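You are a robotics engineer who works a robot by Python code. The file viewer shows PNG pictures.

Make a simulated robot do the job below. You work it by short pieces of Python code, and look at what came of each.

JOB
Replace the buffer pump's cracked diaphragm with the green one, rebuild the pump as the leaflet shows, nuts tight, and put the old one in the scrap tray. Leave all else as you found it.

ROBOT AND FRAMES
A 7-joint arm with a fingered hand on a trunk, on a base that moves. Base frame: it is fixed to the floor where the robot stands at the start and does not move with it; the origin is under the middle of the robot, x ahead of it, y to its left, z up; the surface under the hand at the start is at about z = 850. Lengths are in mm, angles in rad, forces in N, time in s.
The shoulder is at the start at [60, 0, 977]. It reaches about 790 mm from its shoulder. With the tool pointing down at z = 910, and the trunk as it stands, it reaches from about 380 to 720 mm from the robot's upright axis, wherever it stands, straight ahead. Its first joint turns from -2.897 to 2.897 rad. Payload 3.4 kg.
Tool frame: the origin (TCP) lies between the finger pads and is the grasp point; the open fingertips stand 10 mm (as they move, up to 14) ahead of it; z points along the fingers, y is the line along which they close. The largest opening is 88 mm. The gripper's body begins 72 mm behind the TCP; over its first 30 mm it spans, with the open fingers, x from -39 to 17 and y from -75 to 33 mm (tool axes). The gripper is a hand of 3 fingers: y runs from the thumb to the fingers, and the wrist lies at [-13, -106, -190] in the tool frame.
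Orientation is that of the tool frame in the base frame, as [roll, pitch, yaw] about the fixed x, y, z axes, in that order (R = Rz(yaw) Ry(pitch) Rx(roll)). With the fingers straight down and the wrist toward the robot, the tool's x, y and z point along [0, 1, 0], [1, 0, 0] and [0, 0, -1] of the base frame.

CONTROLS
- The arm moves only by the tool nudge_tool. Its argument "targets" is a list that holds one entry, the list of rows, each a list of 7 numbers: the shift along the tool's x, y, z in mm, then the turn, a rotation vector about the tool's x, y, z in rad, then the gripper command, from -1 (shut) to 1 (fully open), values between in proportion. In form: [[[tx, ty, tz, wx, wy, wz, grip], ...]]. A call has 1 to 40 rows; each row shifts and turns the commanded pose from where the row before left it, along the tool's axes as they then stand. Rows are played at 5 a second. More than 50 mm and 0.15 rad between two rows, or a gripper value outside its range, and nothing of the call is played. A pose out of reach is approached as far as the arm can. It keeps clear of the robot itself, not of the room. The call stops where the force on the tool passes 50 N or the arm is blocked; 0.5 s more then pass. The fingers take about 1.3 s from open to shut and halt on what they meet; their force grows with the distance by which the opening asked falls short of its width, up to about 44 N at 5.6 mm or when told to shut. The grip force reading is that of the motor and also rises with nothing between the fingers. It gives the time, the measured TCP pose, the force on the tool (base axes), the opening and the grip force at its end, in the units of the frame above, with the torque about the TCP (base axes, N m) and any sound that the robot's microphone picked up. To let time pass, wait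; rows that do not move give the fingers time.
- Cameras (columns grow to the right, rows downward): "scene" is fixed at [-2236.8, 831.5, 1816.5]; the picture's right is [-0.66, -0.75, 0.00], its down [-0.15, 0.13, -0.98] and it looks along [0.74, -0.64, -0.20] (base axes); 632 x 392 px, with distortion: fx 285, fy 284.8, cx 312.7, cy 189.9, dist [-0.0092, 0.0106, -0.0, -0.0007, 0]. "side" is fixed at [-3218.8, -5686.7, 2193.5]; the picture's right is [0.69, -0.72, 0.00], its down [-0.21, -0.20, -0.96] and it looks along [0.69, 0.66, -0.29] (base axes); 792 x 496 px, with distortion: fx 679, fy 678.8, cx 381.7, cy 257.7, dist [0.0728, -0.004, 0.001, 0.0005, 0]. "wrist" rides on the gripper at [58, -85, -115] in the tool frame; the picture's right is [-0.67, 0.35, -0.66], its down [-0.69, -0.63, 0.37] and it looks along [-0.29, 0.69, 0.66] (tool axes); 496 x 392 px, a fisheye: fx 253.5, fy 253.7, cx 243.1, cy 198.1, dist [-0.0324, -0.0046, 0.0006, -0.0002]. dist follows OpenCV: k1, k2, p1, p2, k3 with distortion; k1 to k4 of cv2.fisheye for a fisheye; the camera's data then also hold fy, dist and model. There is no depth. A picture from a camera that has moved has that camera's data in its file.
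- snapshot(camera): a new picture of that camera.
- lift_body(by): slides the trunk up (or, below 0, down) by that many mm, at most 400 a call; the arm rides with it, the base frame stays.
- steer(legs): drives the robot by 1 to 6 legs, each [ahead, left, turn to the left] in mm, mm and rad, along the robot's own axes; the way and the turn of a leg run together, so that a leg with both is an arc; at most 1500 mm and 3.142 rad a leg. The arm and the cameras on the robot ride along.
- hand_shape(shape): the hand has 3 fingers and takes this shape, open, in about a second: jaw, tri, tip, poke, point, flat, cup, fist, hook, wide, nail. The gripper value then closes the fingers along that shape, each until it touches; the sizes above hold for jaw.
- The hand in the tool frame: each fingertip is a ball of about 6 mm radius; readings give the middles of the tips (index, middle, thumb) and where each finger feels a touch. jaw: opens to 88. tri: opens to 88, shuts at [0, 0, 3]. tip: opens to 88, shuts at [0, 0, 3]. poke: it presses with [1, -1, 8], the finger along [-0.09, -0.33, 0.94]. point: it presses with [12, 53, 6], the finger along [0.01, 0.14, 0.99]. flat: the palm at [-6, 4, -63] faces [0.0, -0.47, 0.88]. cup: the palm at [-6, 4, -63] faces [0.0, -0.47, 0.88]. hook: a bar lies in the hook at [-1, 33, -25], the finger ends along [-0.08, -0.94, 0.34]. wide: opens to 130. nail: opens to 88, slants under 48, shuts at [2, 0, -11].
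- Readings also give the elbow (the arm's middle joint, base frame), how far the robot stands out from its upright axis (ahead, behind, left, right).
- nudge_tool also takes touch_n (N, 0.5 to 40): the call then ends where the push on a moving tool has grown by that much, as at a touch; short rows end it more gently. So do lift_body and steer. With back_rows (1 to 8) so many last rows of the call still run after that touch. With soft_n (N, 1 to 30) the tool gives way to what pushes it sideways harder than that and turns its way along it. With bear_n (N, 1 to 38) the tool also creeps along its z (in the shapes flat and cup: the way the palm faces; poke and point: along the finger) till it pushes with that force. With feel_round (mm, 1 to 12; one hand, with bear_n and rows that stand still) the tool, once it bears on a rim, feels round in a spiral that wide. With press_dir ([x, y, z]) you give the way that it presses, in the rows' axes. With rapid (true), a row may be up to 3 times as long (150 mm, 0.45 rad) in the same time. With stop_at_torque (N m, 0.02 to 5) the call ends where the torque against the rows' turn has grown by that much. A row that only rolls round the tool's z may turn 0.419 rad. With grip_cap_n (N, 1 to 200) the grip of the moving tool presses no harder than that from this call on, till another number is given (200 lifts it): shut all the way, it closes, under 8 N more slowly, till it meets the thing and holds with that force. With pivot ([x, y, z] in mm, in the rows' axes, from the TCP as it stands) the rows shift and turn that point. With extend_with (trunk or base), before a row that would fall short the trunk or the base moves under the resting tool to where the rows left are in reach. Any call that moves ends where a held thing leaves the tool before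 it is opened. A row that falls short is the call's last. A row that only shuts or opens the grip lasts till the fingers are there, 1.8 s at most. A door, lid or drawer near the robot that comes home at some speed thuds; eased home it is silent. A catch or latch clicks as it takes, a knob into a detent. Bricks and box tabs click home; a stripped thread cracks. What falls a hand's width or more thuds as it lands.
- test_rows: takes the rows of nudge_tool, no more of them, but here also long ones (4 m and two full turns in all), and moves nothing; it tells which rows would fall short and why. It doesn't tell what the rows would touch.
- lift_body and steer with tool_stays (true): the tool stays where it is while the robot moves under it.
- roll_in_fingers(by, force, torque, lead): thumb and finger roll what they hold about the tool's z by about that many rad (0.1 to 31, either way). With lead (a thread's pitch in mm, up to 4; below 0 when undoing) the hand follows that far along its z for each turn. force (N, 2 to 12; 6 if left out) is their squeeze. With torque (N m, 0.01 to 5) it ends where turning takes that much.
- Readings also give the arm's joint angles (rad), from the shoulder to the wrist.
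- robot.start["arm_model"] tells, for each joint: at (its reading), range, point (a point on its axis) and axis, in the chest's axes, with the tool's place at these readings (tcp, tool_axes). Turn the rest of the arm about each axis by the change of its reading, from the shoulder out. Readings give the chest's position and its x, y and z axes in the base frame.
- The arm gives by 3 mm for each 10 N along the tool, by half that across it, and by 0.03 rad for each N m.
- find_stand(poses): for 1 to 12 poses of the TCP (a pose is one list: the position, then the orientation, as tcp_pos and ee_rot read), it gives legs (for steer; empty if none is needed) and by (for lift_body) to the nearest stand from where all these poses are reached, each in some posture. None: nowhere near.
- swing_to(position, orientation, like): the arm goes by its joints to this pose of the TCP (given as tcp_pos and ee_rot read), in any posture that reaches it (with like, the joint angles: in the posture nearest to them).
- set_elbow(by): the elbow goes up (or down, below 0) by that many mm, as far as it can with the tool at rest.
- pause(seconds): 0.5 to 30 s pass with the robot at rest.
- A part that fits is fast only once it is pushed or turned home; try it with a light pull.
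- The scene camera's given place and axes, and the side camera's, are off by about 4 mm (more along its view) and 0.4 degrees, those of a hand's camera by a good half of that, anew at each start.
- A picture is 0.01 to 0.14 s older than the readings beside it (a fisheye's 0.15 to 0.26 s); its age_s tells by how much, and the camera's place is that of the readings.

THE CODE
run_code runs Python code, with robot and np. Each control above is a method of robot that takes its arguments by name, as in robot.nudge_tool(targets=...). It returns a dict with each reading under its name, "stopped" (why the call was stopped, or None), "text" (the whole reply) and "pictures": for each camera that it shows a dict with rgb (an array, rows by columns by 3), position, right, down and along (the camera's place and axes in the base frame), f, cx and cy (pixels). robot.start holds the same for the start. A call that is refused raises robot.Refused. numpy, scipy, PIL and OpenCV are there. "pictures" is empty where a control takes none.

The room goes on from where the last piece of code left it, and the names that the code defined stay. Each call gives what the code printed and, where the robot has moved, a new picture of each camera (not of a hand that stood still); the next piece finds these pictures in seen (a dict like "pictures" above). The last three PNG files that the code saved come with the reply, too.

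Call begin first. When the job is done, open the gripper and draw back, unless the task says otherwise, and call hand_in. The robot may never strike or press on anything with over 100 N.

Request:
begin()

```text
The code runs in /workdir/runs/start0.
t: 0.0
tcp_pos: [385.2, -119.4, 1037.1]
ee_rot: [3.14, 0.001, 1.571]
wrist_force: [0.0, 0.6, 0.5]
torque: [-0.01, -0.03, -0.02]
grip_width: 87.6
finger_force: 0.1
shape: jaw
fingertips: [[5.6, 48.9, 2.1], [-8.7, 50.3, 2.9], [-0.4, -49.8, 1.4]]
joint angles: [0.3, -0.354, -0.19, 2.047, 0.293, 0.885, -0.62]
elbow: [2.6, 8.1, 1231.9]
trunk travel left (down, up): [-450.0, 140.0]
robot x, y, heading: [0.8, -1.5, -0.004]
stands out: [449.0, 245.0, 241.0, 237.0]
chest position: [-0.9, 0.7, 977.8]
chest axes: [[1.0, 0.0, 0.0007], [0.0, 1.0, -0.0004], [-0.0007, 0.0004, 1.0]]
at 0 s; pictures: scene, wrist, side
```

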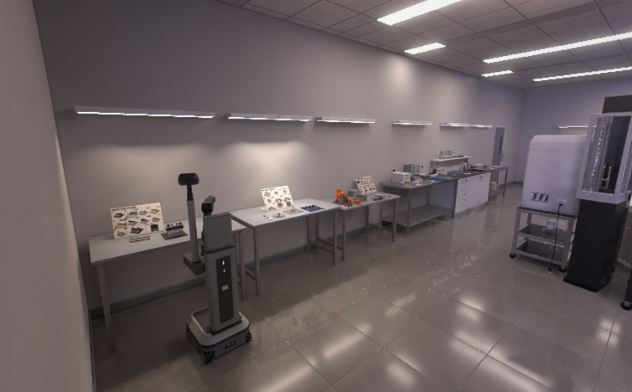

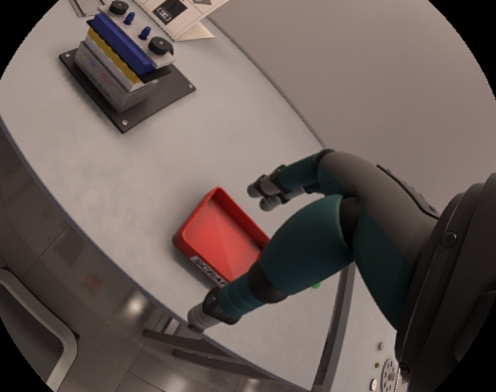

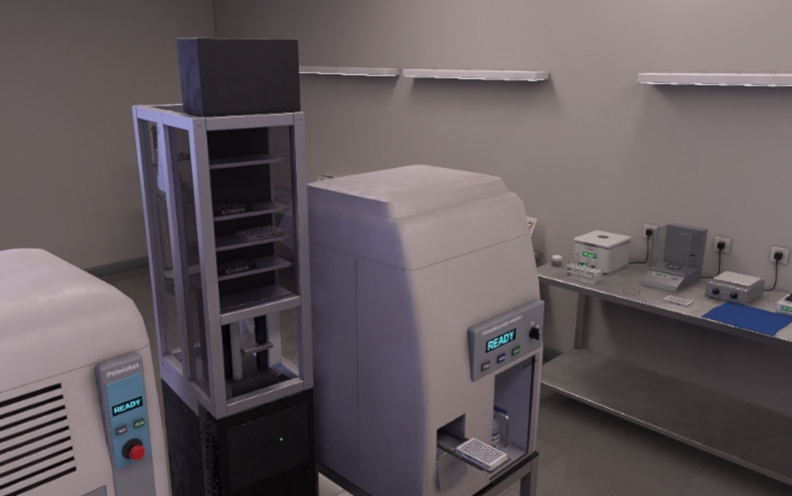

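```python
import cv2, json
from PIL import Image
print(robot.start.keys())
print(robot.start['arm_model'])
for k,p in robot.start['pictures'].items():
    print(k,{a:b for a,b in p.items() if a!='rgb'})
w=robot.start['pictures']['wrist']['rgb']
Image.fromarray(w).resize((1488,1176),Image.LANCZOS).save('w.png')
s=robot.start['pictures']['scene']['rgb']
Image.fromarray(s[150:392,50:370]).resize((1280,968),Image.LANCZOS).save('s.png')
```

```text
dict_keys(['stopped', 'text', 't', 'tcp_pos', 'ee_rot', 'wrist_force', 'torque', 'grip_width', 'finger_force', 'shape', 'fingertips', 'joint angles', 'elbow', 'trunk travel left (down, up)', 'robot x, y, heading', 'stands out', 'chest position', 'chest axes', 'pictures', 'arm_model'])
{'at': [0.3002, -0.3543, -0.18954, 2.04675, 0.29391, 0.88471, -0.61924], 'range': [[-2.86234, 2.86234], [-1.46608, 2.05949], [-2.56563, 2.56563], [0.03491, 2.56563], [-2.86234, 2.86234], [-2.00713, 2.00713], [-3.00197, 3.00197]], 'point': [[60.6, -0.3, -153.2], [60.7, -0.4, 0.3], [34.9, 7.6, 73.6], [2.8, 10.7, 256.2], [93.6, -37.9, 277.4], [280.4, -132.7, 250.5], [322.5, -132.7, 194.6]], 'axis': [[-0.0007, 0.0004, -1.0], [0.2957, 0.9553, 0.0002], [-0.3308, 0.1022, 0.9381], [0.4592, 0.8859, 0.0654], [0.8844, -0.449, -0.1276], [0.4638, 0.8142, 0.3494], [0.6013, 0.0004, -0.799]], 'slides': [False, False, False, False, False, False, False], 'tcp': [386.1, -120.0, 60.6], 'tool_axes': [[0.0, 1.0, 0.0004], [1.0, 0.0, -0.0007], [-0.0007, 0.0004, -1.0]]}
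scene {'position': array([-2236.8,   831.5,  1816.5]), 'right': array([-0.6568, -0.7541,  0.    ]), 'down': array([-0.1505,  0.1311, -0.9799]), 'along': array([ 0.7389, -0.6436, -0.1995]), 'f': 285.0, 'cx': 312.7, 'cy': 189.9, 'fy': 284.8, 'dist': array([-0.0092,  0.0106, -0.    , -0.0007,  0.    ]), 'model': 'radial', 'age_s': 0.031}
wrist {'position': array([ 299.2,  -60.3, 1150.9]), 'right': array([ 0.3484, -0.669 ,  0.6566]), 'down': array([-0.6296, -0.686 , -0.3649]), 'along': array([ 0.6945, -0.2862, -0.6602]), 'f': 253.5, 'cx': 243.1, 'cy': 198.1, 'fy': 253.7, 'dist': array([-0.0324, -0.0046,  0.0006, -0.0002]), 'model': 'fisheye', 'age_s': 0.231}
side {'position': array([-3218.8, -5686.7,  2193.5]), 'right': array([ 0.6909, -0.7229,  0.    ]), 'down': array([-0.2092, -0.2   , -0.9572]), 'along': array([ 0.692 ,  0.6613, -0.2894]), 'f': 679.0, 'cx': 381.7, 'cy': 257.7, 'fy': 678.8, 'dist': array([ 0.0728, -0.004 ,  0.001 ,  0.0005,  0.    ]), 'model': 'radial', 'age_s': 0.037}
at 0 s; pictures: w.png, s.png
```

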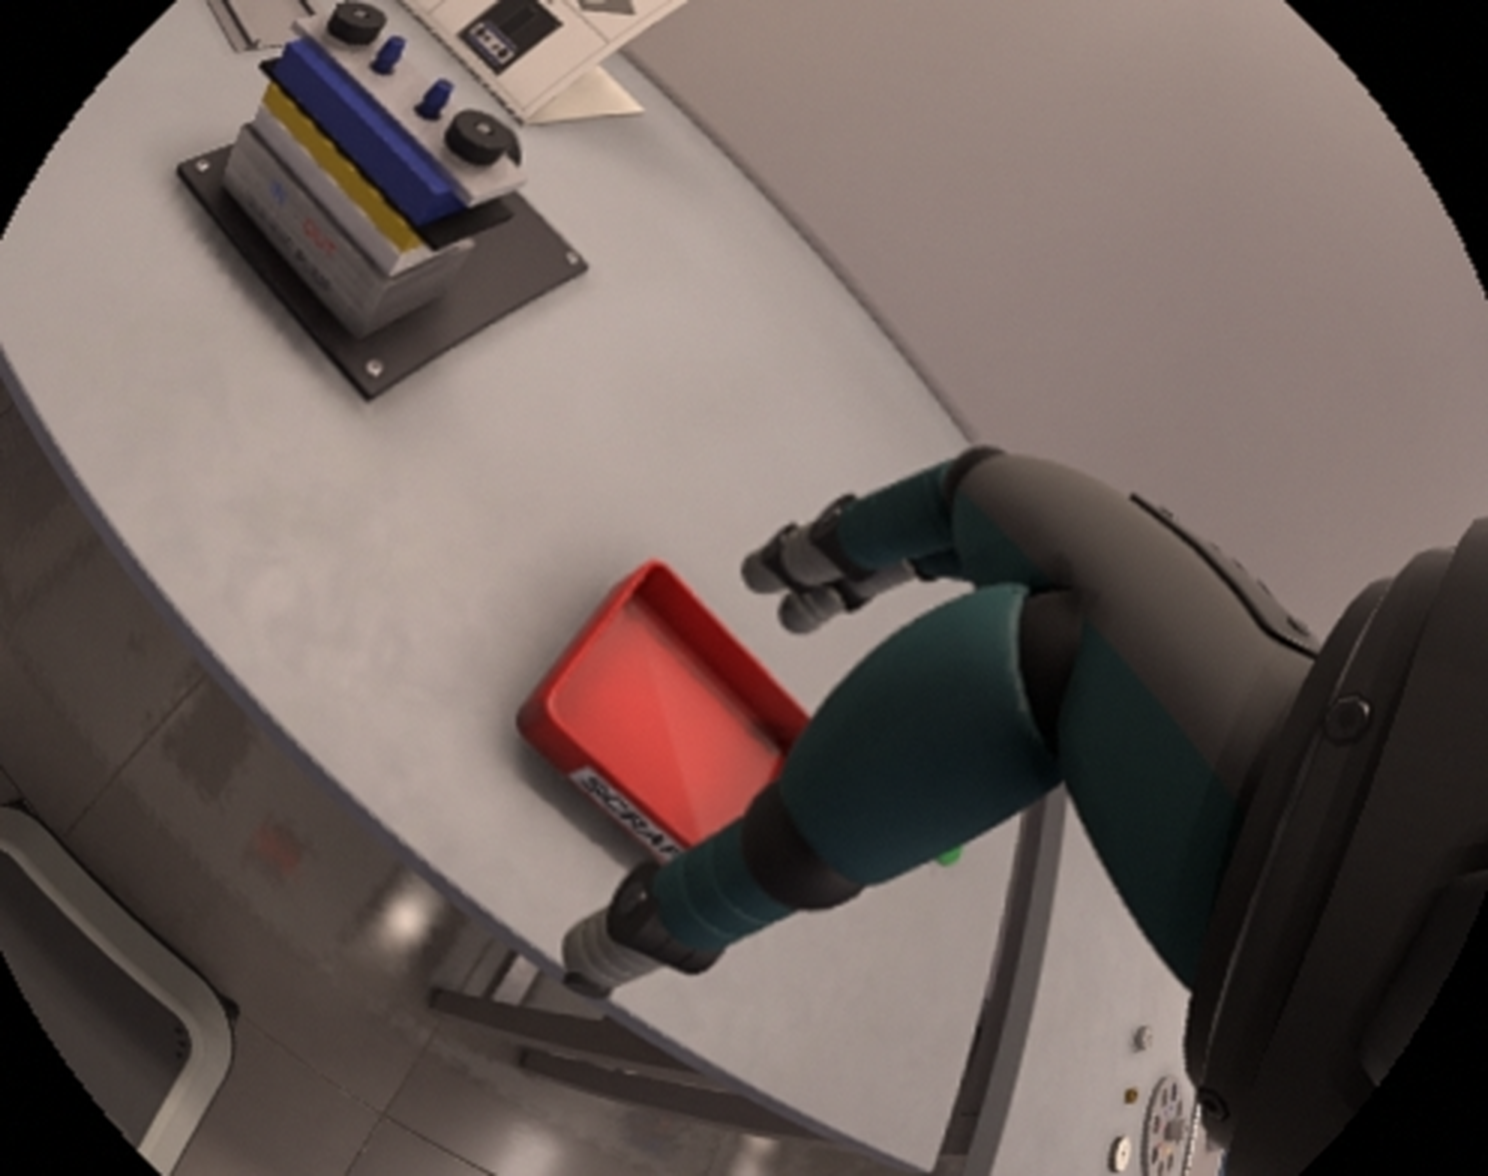

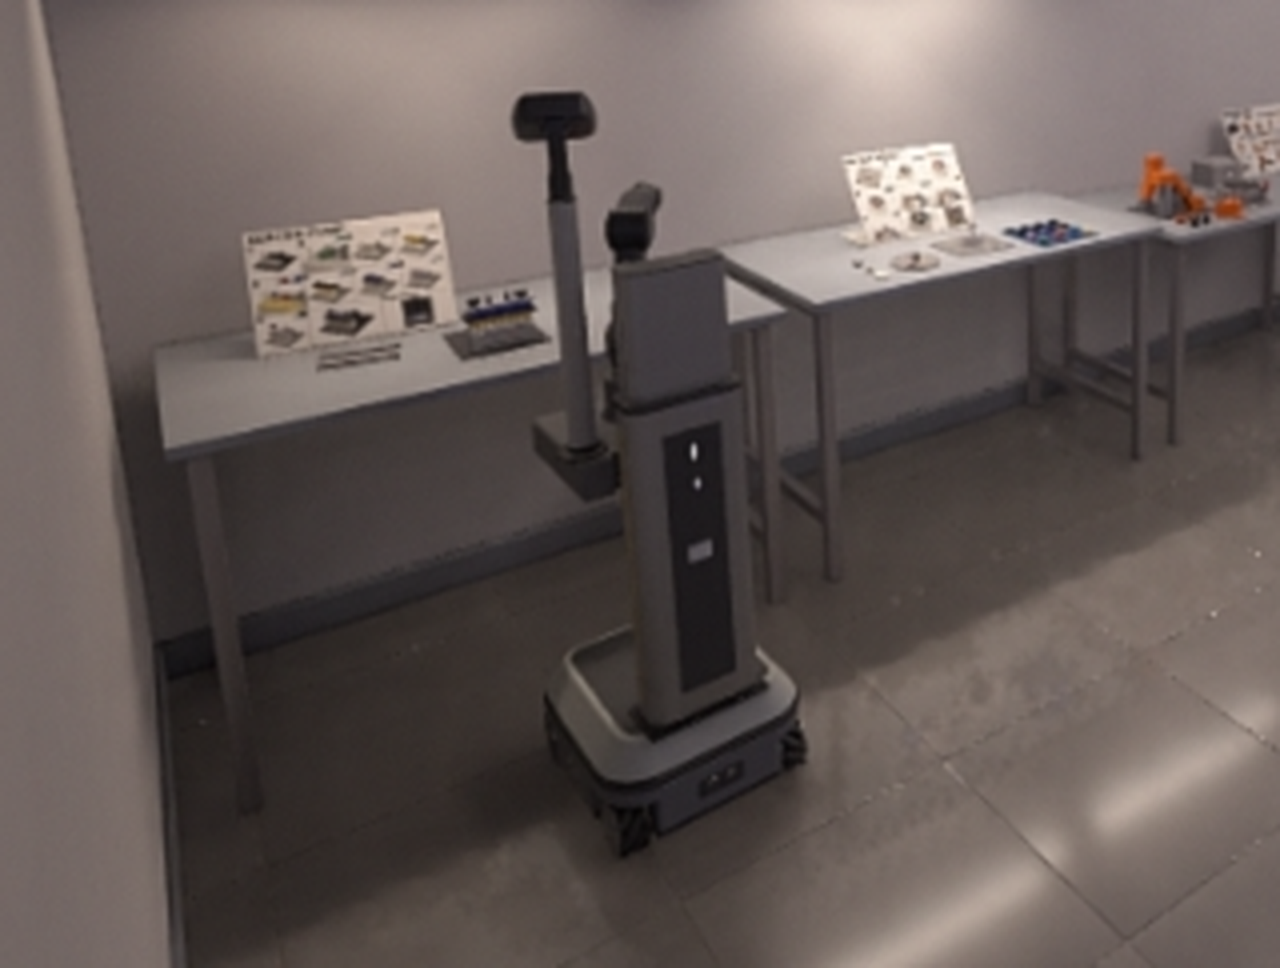

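```python
from scipy.spatial.transform import Rotation as Rot
np.set_printoptions(precision=3,suppress=True,linewidth=160)
def Rof(e): return Rot.from_euler('xyz',e).as_matrix()
def eof(R): return Rot.from_matrix(R).as_euler('xyz')
def camR(p): return np.array([p['right'],p['down'],p['along']]).T
def camK(p): return np.array([[p['f'],0,p['cx']],[0,p['fy'],p['cy']],[0,0,1.]])
def ray(p,u,v):
    if p['model']=='fisheye':
        x=(u-p['cx'])/p['f']; y=(v-p['cy'])/p['fy']; td=np.hypot(x,y); th=td; k=p['dist']
        for i in range(20): th=td/(1+k[0]*th**2+k[1]*th**4+k[2]*th**6+k[3]*th**8)
        d=np.array([x/td*np.sin(th),y/td*np.sin(th),np.cos(th)])
    else:
        q=cv2.undistortPoints(np.array([[[u,v]]],float),camK(p),np.array(p['dist']))[0,0]
        d=np.array([q[0],q[1],1]); d/=np.linalg.norm(d)
    return camR(p)@d
def proj(p,X):
    X=np.asarray(X,float); c=(X-p['position'])@camR(p)
    if p['model']=='fisheye':
        r=np.hypot(c[...,0],c[...,1])+1e-12; th=np.arctan2(r,c[...,2]); k=p['dist']
        td=th*(1+k[0]*th**2+k[1]*th**4+k[2]*th**6+k[3]*th**8)
        return np.stack([p['cx']+p['f']*td*c[...,0]/r,p['cy']+p['fy']*td*c[...,1]/r],-1)
    x=c[...,0]/c[...,2];y=c[...,1]/c[...,2];r2=x*x+y*y;k=p['dist']
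    f=1+k[0]*r2+k[1]*r2**2+k[4]*r2**3
    xd=x*f+2*k[2]*x*y+k[3]*(r2+2*x*x); yd=y*f+k[2]*(r2+2*y*y)+2*k[3]*x*y
    return np.stack([p['cx']+p['f']*xd,p['cy']+p['fy']*yd],-1)
def onz(p,u,v,z):
    d=ray(p,u,v); return p['position']+d*(z-p['position'][2])/d[2]
def tri(obs):
    A=np.zeros((3,3));b=np.zeros(3)
    for p,u,v in obs:
        d=ray(p,u,v);M=np.eye(3)-np.outer(d,d);A+=M;b+=M@p['position']
    X=np.linalg.solve(A,b); return X,[proj(p,X)-[u,v] for p,u,v in obs]
def virt(p,target,fov=40,size=(1000,800),up=(0,0,1)):
    a=np.array(target,float)-p['position'];a/=np.linalg.norm(a)
    r=np.cross(a,up);r/=np.linalg.norm(r);d=np.cross(a,r)
    f=size[0]/2/np.tan(np.radians(fov/2))
    uu,vv=np.meshgrid(np.arange(size[0])-size[0]/2,np.arange(size[1])-size[1]/2)
    X=p['position']+(a*f+uu[...,None]*r+vv[...,None]*d)
    m=proj(p,X).astype(np.float32)
    im=cv2.remap(p['rgb'],m[...,0],m[...,1],cv2.INTER_CUBIC)
    return dict(rgb=im,position=p['position'],right=r,down=d,along=a,f=f,fy=f,cx=size[0]/2,cy=size[1]/2,dist=np.zeros(5),model='radial')
def save(im,name,gain=1.0):
    if isinstance(im,dict): im=im['rgb']
    Image.fromarray(np.clip(im.astype(float)*gain,0,255).astype(np.uint8)).save(name)
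P0=robot.start['pictures']['wrist']; S0=robot.start['pictures']['scene']
for n,(u,v) in dict(pl1=(178,172),pl2=(368,402),pl3=(588,268),tray=(655,562),tray2=(520,720),leaf=(525,122),edge=(200,660),edge2=(600,1000),green=(948,858),back=(800,240)).items():
    print(n,onz(P0,u/3,v/3,850))
for n,(u,v) in dict(pl1=(460,360),pl2=(550,340),leafl=(258,360),leafr=(460,325),rack=(320,370),rack2=(400,357),corner=(165,450)).items():
    print(n,onz(S0,50+u/4,150+v/4,850))
```

```text
pl1 [534.888 225.943 850.   ]
pl2 [527.217  27.719 850.   ]
pl3 [742.793  21.602 850.   ]
tray [ 590.8   -141.494  850.   ]
tray2 [ 460.01  -130.534  850.   ]
leaf [828.886 164.998 850.   ]
edge [377.26   -8.904 850.   ]
edge2 [ 372.821 -231.135  850.   ]
green [ 586.994 -441.86   850.   ]
back [1073.639  -64.218  850.   ]
pl1 [498.579 235.49  850.   ]
pl2 [497.349  37.822 850.   ]
leafl [801.004 582.478 850.   ]
leafr [752.79  171.531 850.   ]
rack [638.179 487.106 850.   ]
rack2 [609.175 334.349 850.   ]
corner [367.198 779.058 850.   ]
at 0 s; pictures: none, as the robot has not moved
```

```python
ST={'r':robot.start,'grip':1.0}
PICS=[]
def upd(r,quiet=False):
    ST['r']=r
    if not quiet:
        print('pos',np.array(r['tcp_pos']),'rot',np.array(r['ee_rot']),'F',r['wrist_force'],'T',r['torque'],'w',r['grip_width'],'ff',r['finger_force'],'stopped',r['stopped'])
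    return r
def cur(): return np.array(ST['r']['tcp_pos'],float),Rof(ST['r']['ee_rot'])
def rows_to(p0,R0,p1,R1,grip,step=30,astep=0.12):
    n=int(max(1,np.ceil(np.linalg.norm(p1-p0)/step),np.ceil(np.linalg.norm(Rot.from_matrix(R0.T@R1).as_rotvec())/astep)))
    w=Rot.from_matrix(R0.T@R1).as_rotvec()/n; dR=Rot.from_rotvec(w).as_matrix()
    rows=[];R=R0.copy()
    for i in range(n):
        rows.append([*map(float,R.T@(p1-p0)/n),*map(float,w),float(grip)]); R=R@dR
    return rows
def go(p=None,R=None,grip=None,step=30,astep=0.12,hold=0,quiet=False,**kw):
    p0,R0=cur()
    p=p0 if p is None else np.array(p,float); R=R0 if R is None else R
    if grip is not None: ST['grip']=grip
    rows=rows_to(p0,R0,p,R,ST['grip'],step,astep)+[[0,0,0,0,0,0,float(ST['grip'])]]*hold
    while rows:
        r=robot.nudge_tool(targets=[rows[:40]],**kw); rows=rows[40:]
        if r['stopped']: break
    return upd(r,quiet)
def test(p,R):
    p0,R0=cur(); rows=rows_to(p0,R0,np.array(p,float),R,ST['grip'],100,0.3)
    print(robot.test_rows(targets=[rows])['text'])
RD=np.array([[0,1,0],[1,0,0],[0,0,-1.]]).T
def Rz(a): return Rot.from_euler('z',a,degrees=True).as_matrix()
def Ry(a): return Rot.from_euler('y',a,degrees=True).as_matrix()
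def Rx(a): return Rot.from_euler('x',a,degrees=True).as_matrix()
def snap():
    r=robot.snapshot(camera='wrist'); p=r['pictures']['wrist']; PICS.append(p); return p
r=go([420,-119,1100],RD)
print(r['text'])
r=go([470,200,1100],Rz(35)@RD)
print(r['text'])
P1=snap()
save(virt(P1,[720,300,900],90,(1400,1100)),'a.png')
```

```text
pos [ 420.4 -118.7 1101.1] rot [3.138 0.001 1.571] F [0.1, 0.5, -0.9] T [0.0, 0.0, 0.02] w 87.7 ff 0.2 stopped None
t: 1.8
tcp_pos: [420.4, -118.7, 1101.1]
ee_rot: [3.138, 0.001, 1.571]
wrist_force: [0.1, 0.5, -0.9]
torque: [0.0, 0.0, 0.02]
grip_width: 87.7
finger_force: 0.2
shape: jaw
fingertips: [[5.6, 48.9, 2.1], [-8.7, 50.3, 2.9], [-0.4, -49.8, 1.4]]
joint angles: [0.29, -0.211, -0.155, 1.721, 0.269, 1.051, -0.517]
elbow: [39.1, 2.2, 1239.4]
joints allow a turn about the tool's z of: [2.094, -1.396]
trunk travel left (down, up): [-450.0, 140.0]
robot x, y, heading: [0.8, -1.5, -0.004]
stands out: [485.0, 245.0, 241.0, 237.0]
chest position: [-0.8, 0.7, 977.8]
chest axes: [[1.0, 0.0, 0.0006], [0.0, 1.0, -0.0004], [-0.0006, 0.0004, 1.0]]
pos [ 470.7  200.6 1097.1] rot [-3.138 -0.004  2.18 ] F [-0.2, 1.0, 0.5] T [0.01, 0.01, -0.03] w 87.7 ff 0.0 stopped None
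t: 4.5
tcp_pos: [470.7, 200.6, 1097.1]
ee_rot: [-3.138, -0.004, 2.18]
wrist_force: [-0.2, 1.0, 0.5]
torque: [0.01, 0.01, -0.03]
grip_width: 87.7
finger_force: 0.0
shape: jaw
fingertips: [[5.6, 48.9, 2.1], [-8.7, 50.3, 2.9], [-0.4, -49.8, 1.4]]
joint angles: [-0.079, 0.059, 0.305, 1.454, 0.147, 1.009, -0.269]
elbow: [108.6, 14.7, 1234.8]
joints allow a turn about the tool's z of: [1.745, -1.396]
trunk travel left (down, up): [-450.0, 140.0]
robot x, y, heading: [0.8, -1.5, -0.004]
stands out: [533.0, 245.0, 242.0, 237.0]
chest position: [-0.7, 1.0, 977.8]
chest axes: [[1.0, 0.0, 0.0005], [0.0, 1.0, -0.0007], [-0.0005, 0.0007, 1.0]]
at 4 s; pictures: scene, wrist, side, a.png
```

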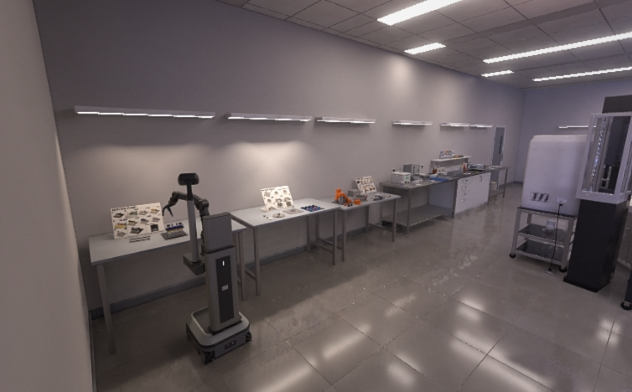

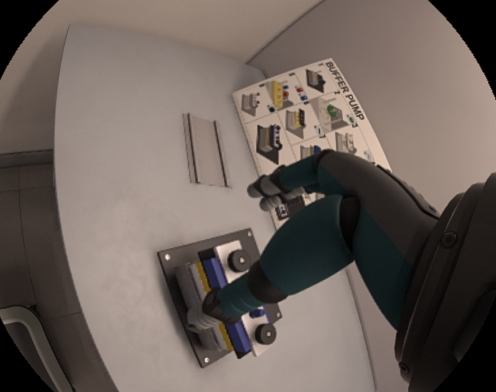

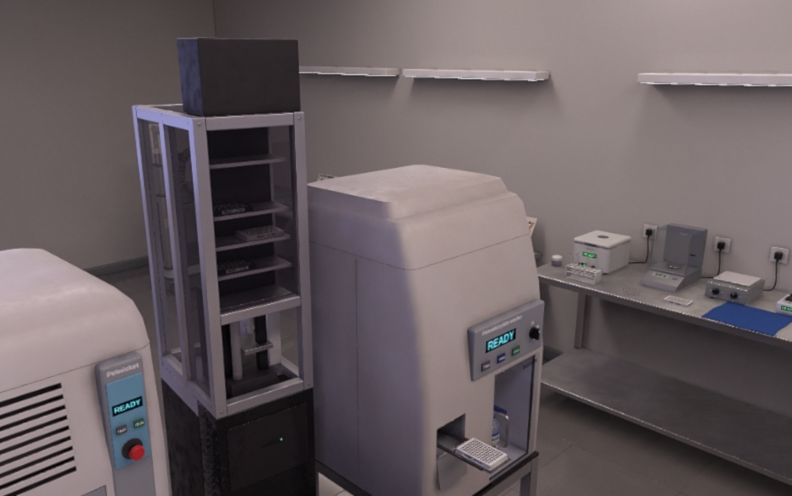

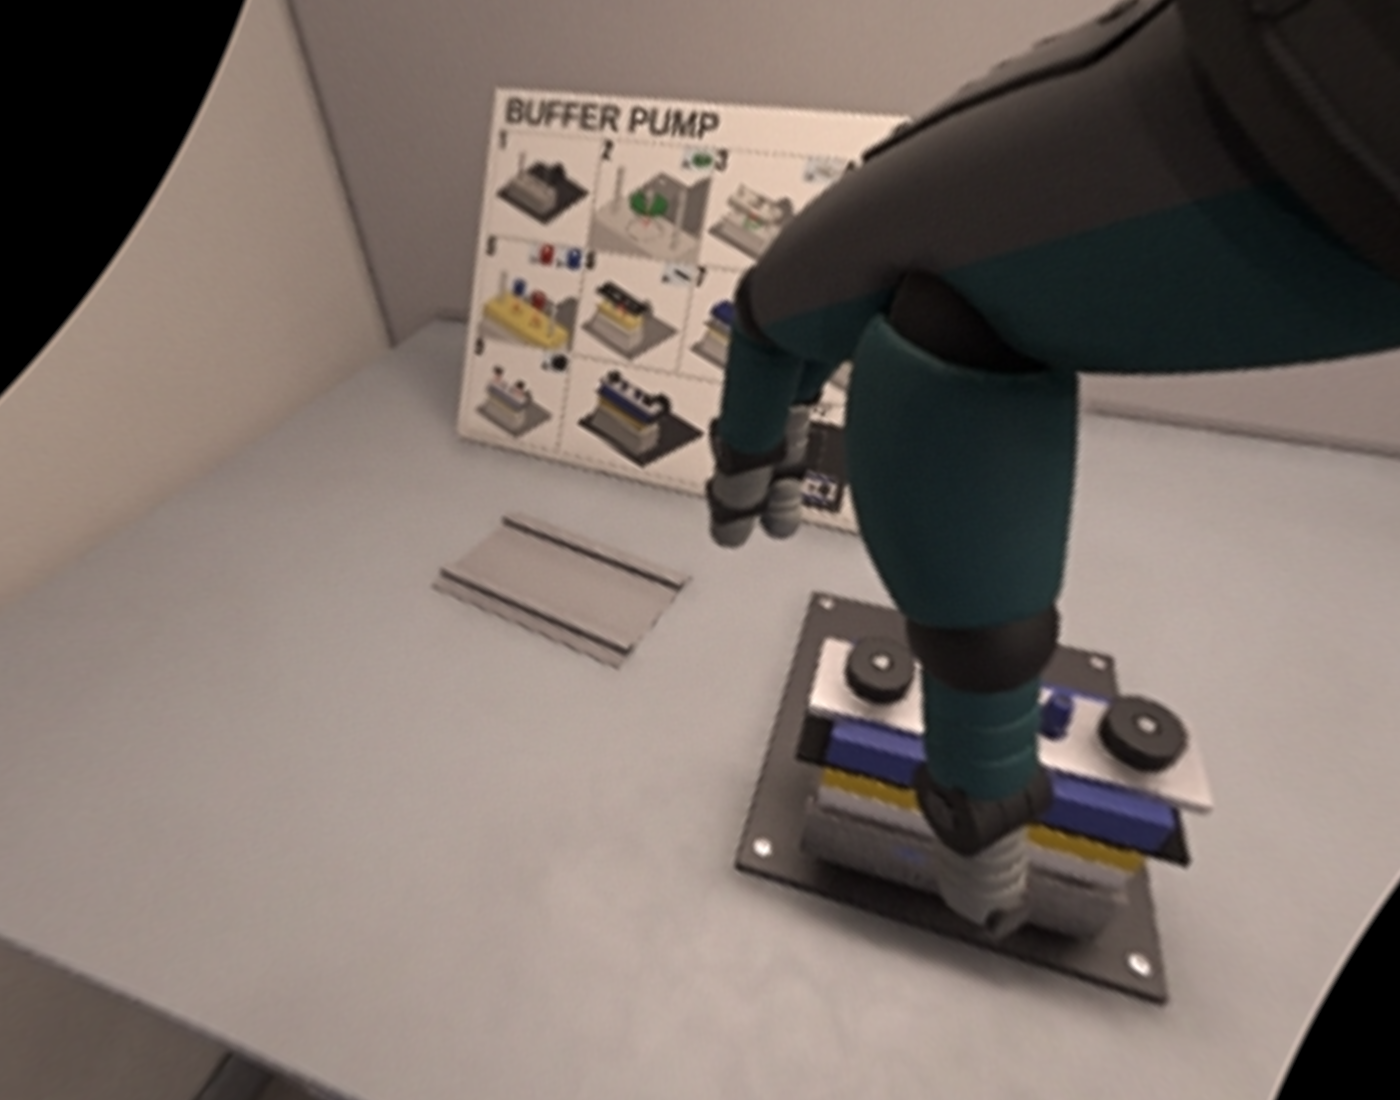

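```python
V=virt(P1,[720,300,900],90,(1400,1100))
print(tri([(V,496,90),(S0,50+242/4,150+232/4)]))
print(onz(V,458,438,850),onz(V,850,533,850))
for uv in [(432,586),(618,667),(692,579),(512,513),(737,866),(1165,1001),(813,594),(1111,656)]: print(uv,onz(V,*uv,852))
print(tri([(V,1148,726),(P0,485/3,128/3)]),tri([(V,881,662),(P0,365/3,14/3)]))
print(tri([(V,1139,964),(P0,374/3,368/3)]),tri([(V,762,847),(P0,203/3,165/3)]),tri([(V,1098,662),(P0,573/3,258/3)]))
p,R=cur()
print(R.T@(P1['position']-p), R.T@camR(P1))
p=np.array(robot.start['tcp_pos']);R=Rof(robot.start['ee_rot'])
print(R.T@(P0['position']-p), R.T@camR(P0))
```

```text
(array([ 994.108,  560.346, 1116.742]), [array([-0.346, 10.682]), array([-0.014, -0.838])])
[873.515 591.682 850.   ] [831.328 204.072 850.   ]
(432, 586) [678.682 496.576 852.   ]
(618, 667) [644.202 334.635 852.   ]
(692, 579) [740.031 312.085 852.   ]
(512, 513) [776.449 481.715 852.   ]
(737, 866) [536.913 227.128 852.   ]
(1165, 1001) [530.858  27.008 852.   ]
(813, 594) [749.22  221.626 852.   ]
(1111, 656) [745.26   19.433 852.   ]
(array([578.504,  73.101, 976.558]), [array([-0.71 ,  0.694]), array([ 0.274, -0.09 ])]) (array([584.823, 178.146, 974.879]), [array([-0.014, -0.413]), array([-0.079,  0.08 ])])
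(array([540.568,  38.536, 856.989]), [array([-1.324,  2.252]), array([ 0.713, -0.312])]) (array([547.544, 216.952, 856.292]), [array([-0.9  ,  1.103]), array([ 0.386, -0.123])]) (array([731.027,  31.616, 856.388]), [array([-1.272,  1.516]), array([ 0.584, -0.21 ])])
[  57.223  -85.786 -113.865] [[-0.67  -0.684 -0.288]
 [ 0.346 -0.631  0.694]
 [-0.657  0.366  0.66 ]]
[  59.004  -85.807 -113.996] [[-0.67  -0.686 -0.286]
 [ 0.349 -0.63   0.693]
 [-0.655  0.365  0.662]]
at 4 s; pictures: none, as the robot has not moved
```

```python
CP=np.array([58,-85.5,-114.5]); CR=np.array([[-0.67,-0.685,-0.287],[0.347,-0.63,0.694],[-0.656,0.366,0.661]])
U,_,Vt=np.linalg.svd(CR); CR=U@Vt
r=upd(robot.steer(legs=[[30,250,0]])); print(r['text'])
def lookpose(R,target,dist,uv=(190,130)):
    p=dict(P0); p['right'],p['down'],p['along']=(R@CR).T
    d=ray(p,*uv); c=np.array(target)-d*dist
    return c-R@CP,d,c
for yaw in (-20,-10,0,10):
  for pit in (0,-10,-20):
    R=Rz(yaw)@Ry(pit)@RD
    print(yaw,pit,lookpose(R,[900,373,985],300))
```

```text
pos [ 501.4  447.3 1098.2] rot [-3.14  -0.005  2.178] F [-0.1, -0.4, 0.9] T [0.02, 0.03, -0.01] w 87.7 ff 0.0 stopped None
t: 6.5
tcp_pos: [501.4, 447.3, 1098.2]
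ee_rot: [-3.14, -0.005, 2.178]
wrist_force: [-0.1, -0.4, 0.9]
torque: [0.02, 0.03, -0.01]
grip_width: 87.7
finger_force: 0.0
shape: jaw
fingertips: [[5.6, 48.9, 2.1], [-8.7, 50.3, 2.9], [-0.4, -49.8, 1.4]]
joint angles: [-0.077, 0.058, 0.304, 1.456, 0.148, 1.007, -0.271]
elbow: [135.8, 263.2, 1233.8]
trunk travel left (down, up): [-450.0, 140.0]
robot x, y, heading: [32.3, 252.0, -0.004]
stands out: [533.0, 252.0, 272.0, 272.0]
chest position: [30.0, 249.3, 977.4]
chest axes: [[1.0, -0.0015, 0.0004], [0.0015, 1.0, -0.0008], [-0.0004, 0.0009, 1.0]]
-20 0 (array([ 744.319,  352.266, 1068.724]), array([ 0.721, -0.21 , -0.661]), array([ 683.813,  436.011, 1183.224]))
-20 -10 (array([ 732.645,  356.515, 1043.28 ]), array([ 0.818, -0.245, -0.521]), array([ 654.675,  446.616, 1141.193]))
-20 -20 (array([ 725.299,  359.189, 1016.065]), array([ 0.891, -0.272, -0.365]), array([ 632.839,  454.564, 1094.417]))
-10 0 (array([ 750.285,  325.547, 1068.724]), array([ 0.746, -0.082, -0.661]), array([ 676.155,  397.513, 1183.224]))
-10 -10 (array([ 738.05 ,  327.705, 1043.28 ]), array([ 0.848, -0.1  , -0.521]), array([ 645.619,  402.898, 1141.193]))
-10 -20 (array([ 730.352,  329.062, 1016.065]), array([ 0.924, -0.113, -0.365]), array([ 622.734,  406.933, 1094.417]))
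0 0 (array([ 760.799,  300.271, 1068.724]), array([ 0.749,  0.049, -0.661]), array([ 675.299,  358.271, 1183.224]))
0 -10 (array([ 748.376,  300.271, 1043.28 ]), array([ 0.852,  0.049, -0.521]), array([ 644.292,  358.271, 1141.193]))
0 -20 (array([ 740.559,  300.271, 1016.065]), array([ 0.93 ,  0.049, -0.365]), array([ 621.054,  358.271, 1094.417]))
10 0 (array([ 775.543,  277.204, 1068.724]), array([ 0.729,  0.178, -0.661]), array([ 681.271,  319.476, 1183.224]))
10 -10 (array([ 763.308,  275.046, 1043.28 ]), array([ 0.831,  0.196, -0.521]), array([ 650.734,  314.091, 1141.193]))
10 -20 (array([ 755.611,  273.689, 1016.065]), array([ 0.907,  0.21 , -0.365]), array([ 627.849,  310.056, 1094.417]))
at 7 s; pictures: scene, wrist, side
```

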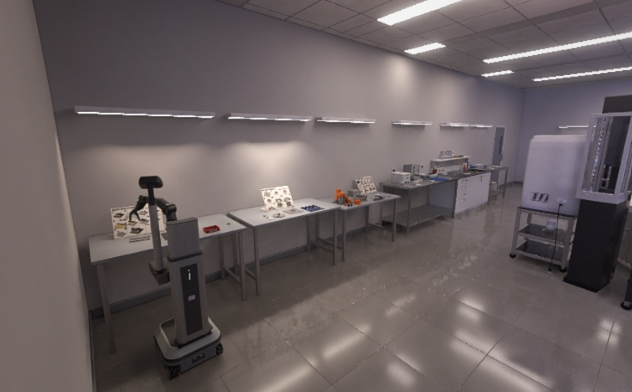

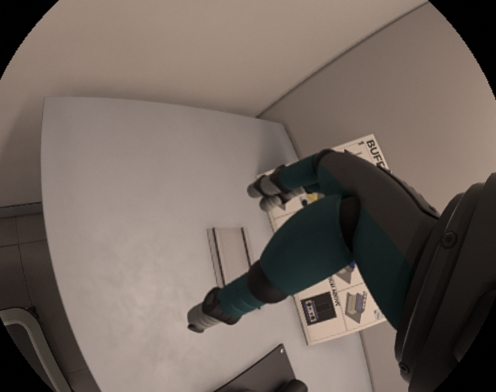

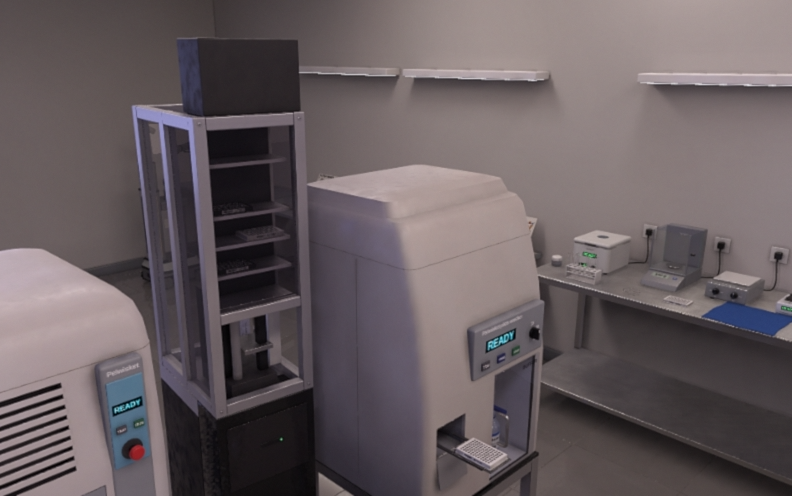

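```python
upd(robot.hand_shape(shape='fist'))
ST['grip']=-1
R=Rz(-10)@Ry(-20)@RD
go([600,380,1080],R)
go([730,320,1016],R)
L1=snap()
save(virt(L1,[900,373,985],85,(1500,1150)),'a.png')
```

```text
pos [ 501.4  446.9 1098.3] rot [-3.14  -0.005  2.178] F [0.1, 0.0, -0.4] T [-0.02, 0.0, 0.04] w 0.2 ff 0.1 stopped None
pos [ 601.6  380.6 1078.8] rot [ 2.787 -0.002  1.393] F [-0.4, 0.2, 0.2] T [-0.01, -0.03, 0.01] w 0.2 ff 0.1 stopped None
pos [ 728.9  319.5 1016.5] rot [2.795 0.006 1.4  ] F [0.3, -0.4, -0.1] T [-0.02, 0.04, -0.01] w 0.2 ff 0.0 stopped None
at 13 s; pictures: scene, wrist, side, a.png
```

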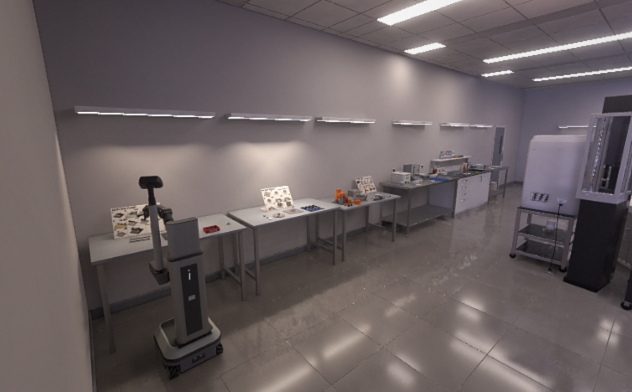

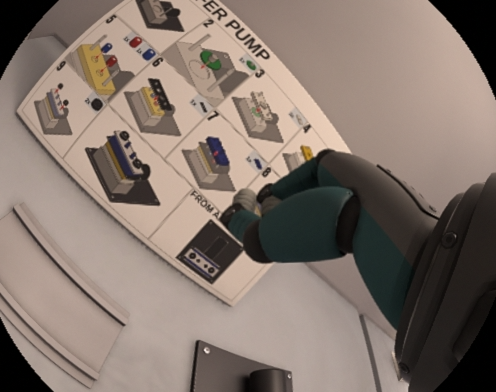

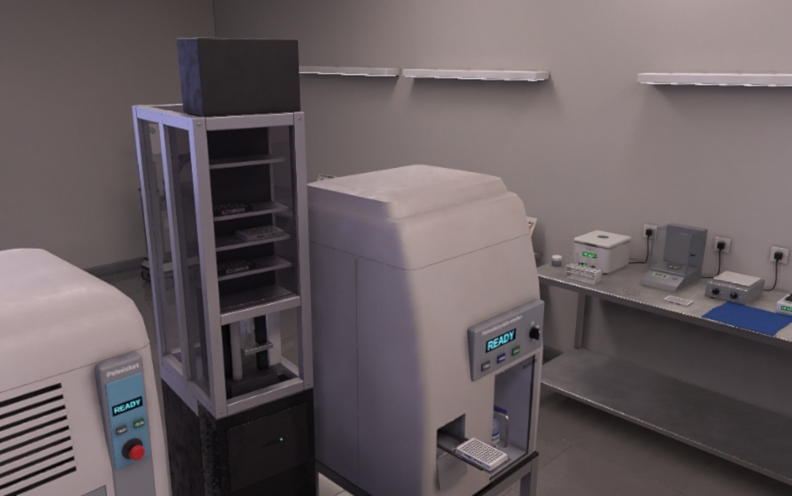

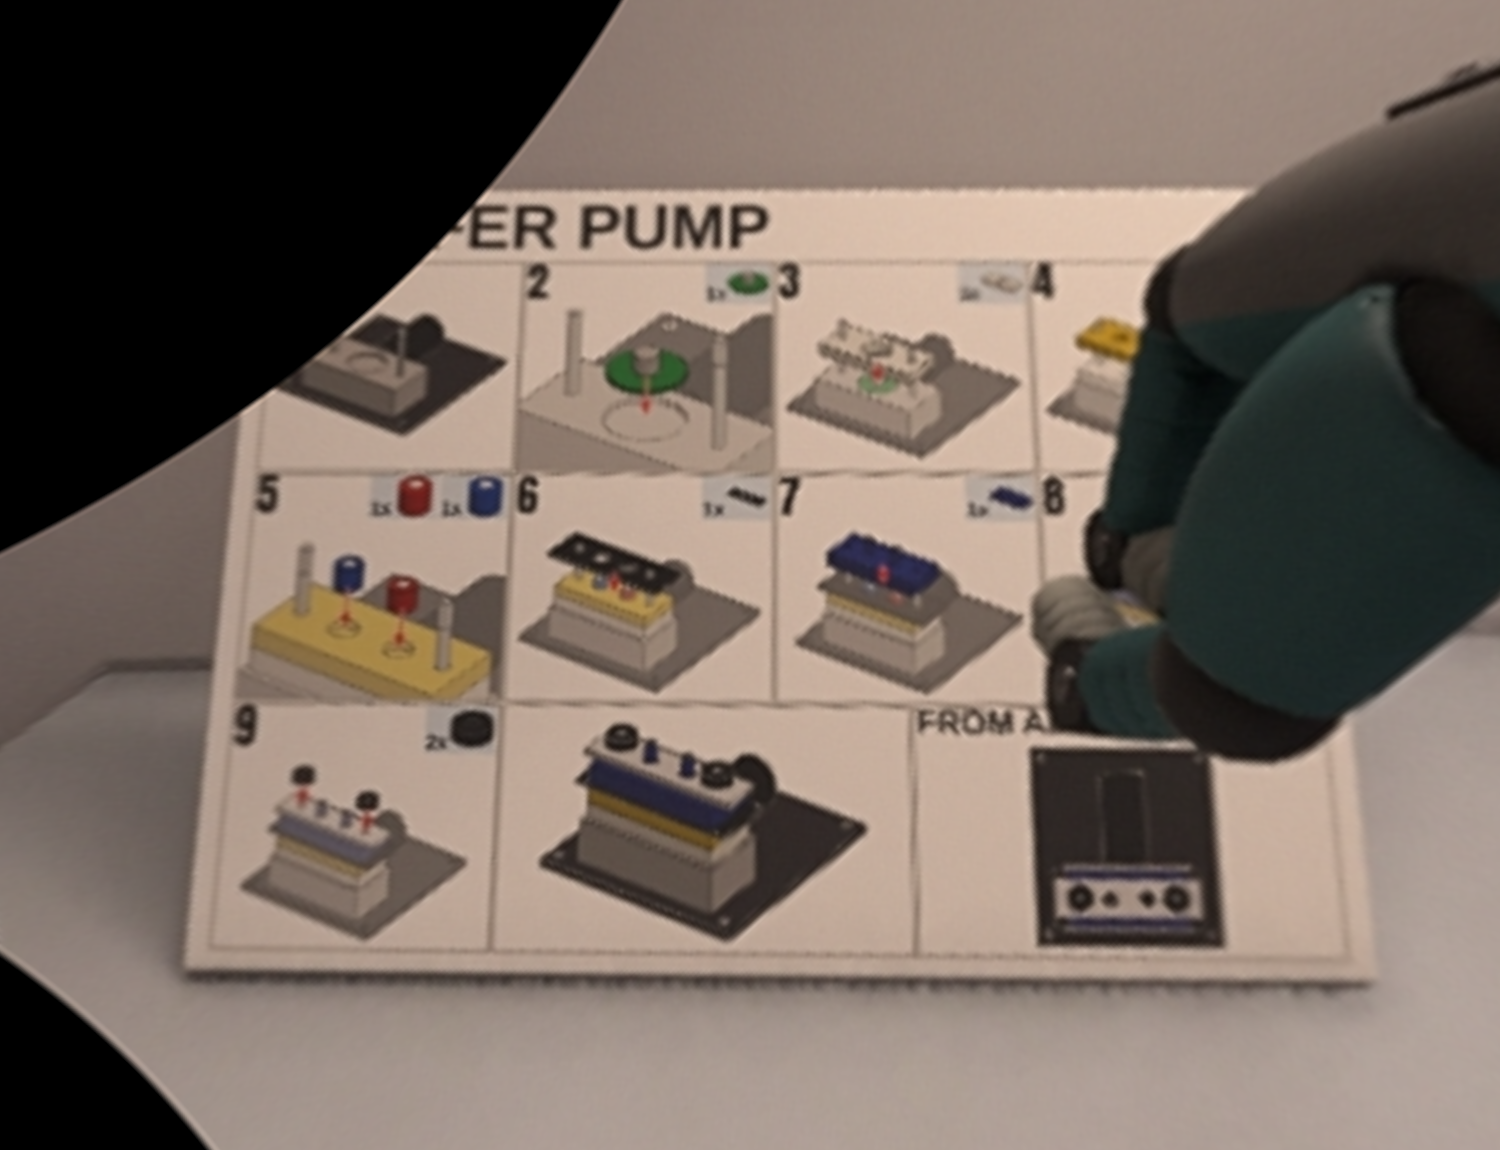

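```python
V=virt(L1,[900,373,985],85,(1500,1150)); V1=virt(P1,[720,300,900],90,(1400,1100))
A=tri([(V,186,974),(V1,458,438)]);B=tri([(V,262,497),(V1,491,246)]);C=tri([(V,789,282),(V1,722,160)]);D=tri([(V,750,226),(V1,709,124)])
print(A,B,C,D,onz(V,1377,983,850),onz(V,186,974,850),sep='\n')
```

```text
(array([838.572, 564.449, 875.01 ]), [array([-0.082,  0.043]), array([ 0.026, -0.006])])
(array([ 966.32 ,  572.234, 1003.089]), [array([-4.132, -4.698]), array([1.602, 2.409])])
(array([ 965.691,  352.238, 1086.717]), [array([-2.09 , -5.058]), array([0.945, 2.83 ])])
(array([ 980.617,  366.855, 1108.02 ]), [array([-2.801, -5.704]), array([1.359, 3.21 ])])
[820.56  152.859 850.   ]
[863.461 583.345 850.   ]
at 13 s; pictures: none, as the robot has not moved
```

```python
Lo=np.array([863,583,850.]);Lu=np.array([-42,-430,0.]);Lu/=np.linalg.norm(Lu)
Lh=np.cross([0,0,1],Lu); Lv=np.cos(np.radians(26))*np.array([0,0,1])+np.sin(np.radians(26))*Lh; Ln=np.cross(Lu,Lv)
print(Lh,Lv,Ln)
R=Rz(-10)@Ry(-25)@RD
LP=[]
for (a,b) in [(340,190),(215,190),(90,170)]:
    T=Lo+a*Lu+b*Lv
    p,d,c=lookpose(R,T,225,(200,130))
    print(p,(p-Lo)@Ln); test(p,R)
```

```text
[ 0.995 -0.097  0.   ] [ 0.436 -0.043  0.899] [-0.895  0.087  0.438]
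[ 811.736  190.526 1010.668] 81.99796229613708
every row is in reach
fingertips at the last pose, as now bent (base frame): [[788.0, 199.0, 1051.0], [784.0, 187.0, 1051.0], [821.0, 206.0, 1031.0]]
[ 823.888  314.934 1010.668] 81.99796229613693
would fall short: row 1 (row 1: the arm is stretched; short by 14.0 mm and 0.017 rad; the last pose is in reach with the trunk moved by 50.0 mm; with extend_with the robot looks for a place from which the rows are in reach)
fingertips at the last pose, as now bent (base frame): [[801.0, 323.0, 1052.0], [796.0, 312.0, 1052.0], [833.0, 331.0, 1032.0]]
[827.313 440.194 992.692] 81.99796229613692
would fall short: row 2 (row 2: the arm is stretched; short by 59.0 mm and 0.035 rad; no clear posture reaches the last pose from here; it does with the base 100.0 mm ahead and 0.0 to the left; with extend_with the robot looks for a place from which the rows are in reach)
fingertips at the last pose, as now bent (base frame): [[804.0, 448.0, 1034.0], [800.0, 437.0, 1034.0], [837.0, 456.0, 1014.0]]
at 13 s; pictures: scene, wrist, side
```

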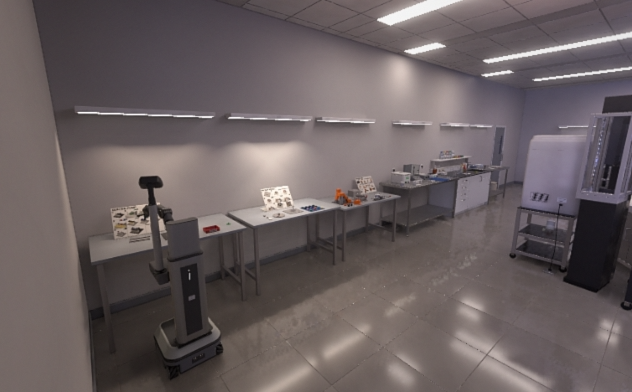

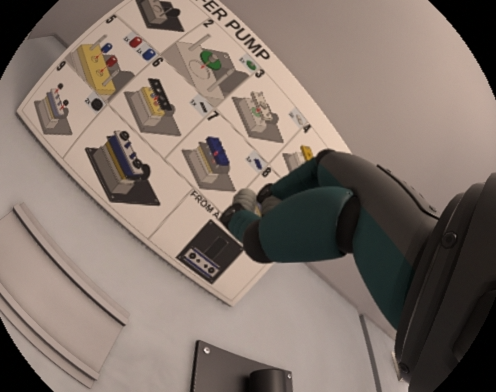

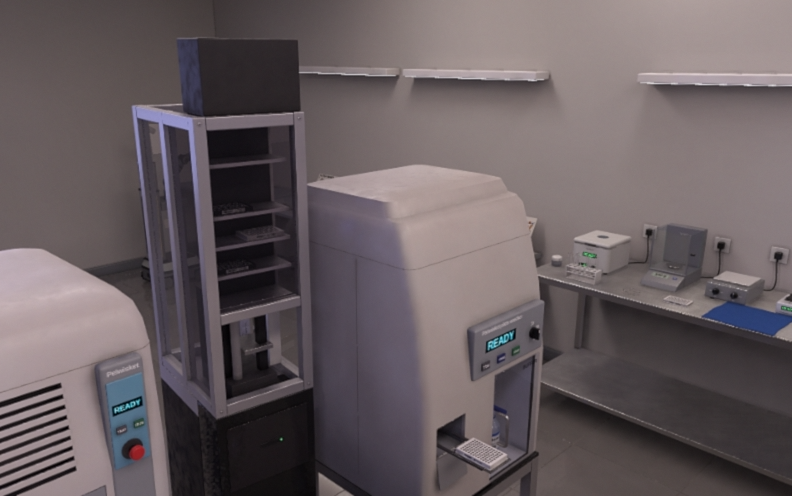

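```python
R=Rz(-10)@Ry(-25)@RD
T=Lo+350*Lu+185*Lv
p,d,c=lookpose(R,T,225,(200,130))
go(p+[0,0,0],R,step=20); L2=snap(); save(virt(L2,T,70,(1300,1100),up=Lv),'a.png',1.2)
upd(robot.steer(legs=[[20,125,0]])); L3=snap(); save(virt(L3,T-125*Lu,70,(1300,1100),up=Lv),'b.png',1.2)
upd(robot.steer(legs=[[15,125,0]])); L4=snap(); save(virt(L4,T-250*Lu,70,(1300,1100),up=Lv),'c.png',1.2)
print(ST['r']['text'])
```

```text
pos [ 807.5  180.5 1005.2] rot [ 2.713 -0.006  1.397] F [0.7, -0.3, 0.1] T [0.02, -0.04, 0.03] w 0.2 ff 0.1 stopped None
pos [ 828.5  305.  1004.9] rot [ 2.712 -0.006  1.398] F [-1.0, 0.4, 0.7] T [0.0, 0.0, -0.04] w 0.2 ff 0.0 stopped None
pos [ 843.4  428.4 1004.6] rot [ 2.712 -0.006  1.397] F [0.1, 0.4, 0.0] T [0.01, -0.03, -0.02] w 0.2 ff 0.0 stopped None
t: 18.0
tcp_pos: [843.4, 428.4, 1004.6]
ee_rot: [2.712, -0.006, 1.397]
wrist_force: [0.1, 0.4, 0.0]
torque: [0.01, -0.03, -0.02]
grip_width: 0.2
finger_force: 0.0
shape: fist
fingertips: [[3.9, -3.8, -47.5], [-8.1, -6.2, -48.8], [17.2, 14.8, -17.7]]
joint angles: [0.218, 0.986, 0.386, 0.597, -0.607, 0.538, 0.333]
elbow: [356.0, 460.2, 1093.5]
trunk travel left (down, up): [-450.0, 140.0]
robot x, y, heading: [64.1, 498.8, -0.005]
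stands out: [796.0, 249.0, 261.0, 262.0]
chest position: [65.0, 496.7, 977.8]
chest axes: [[1.0, -0.0019, -0.0002], [0.0019, 1.0, -0.0006], [0.0002, 0.0006, 1.0]]
at 18 s; pictures: scene, wrist, side, a.png, b.png, c.png
```

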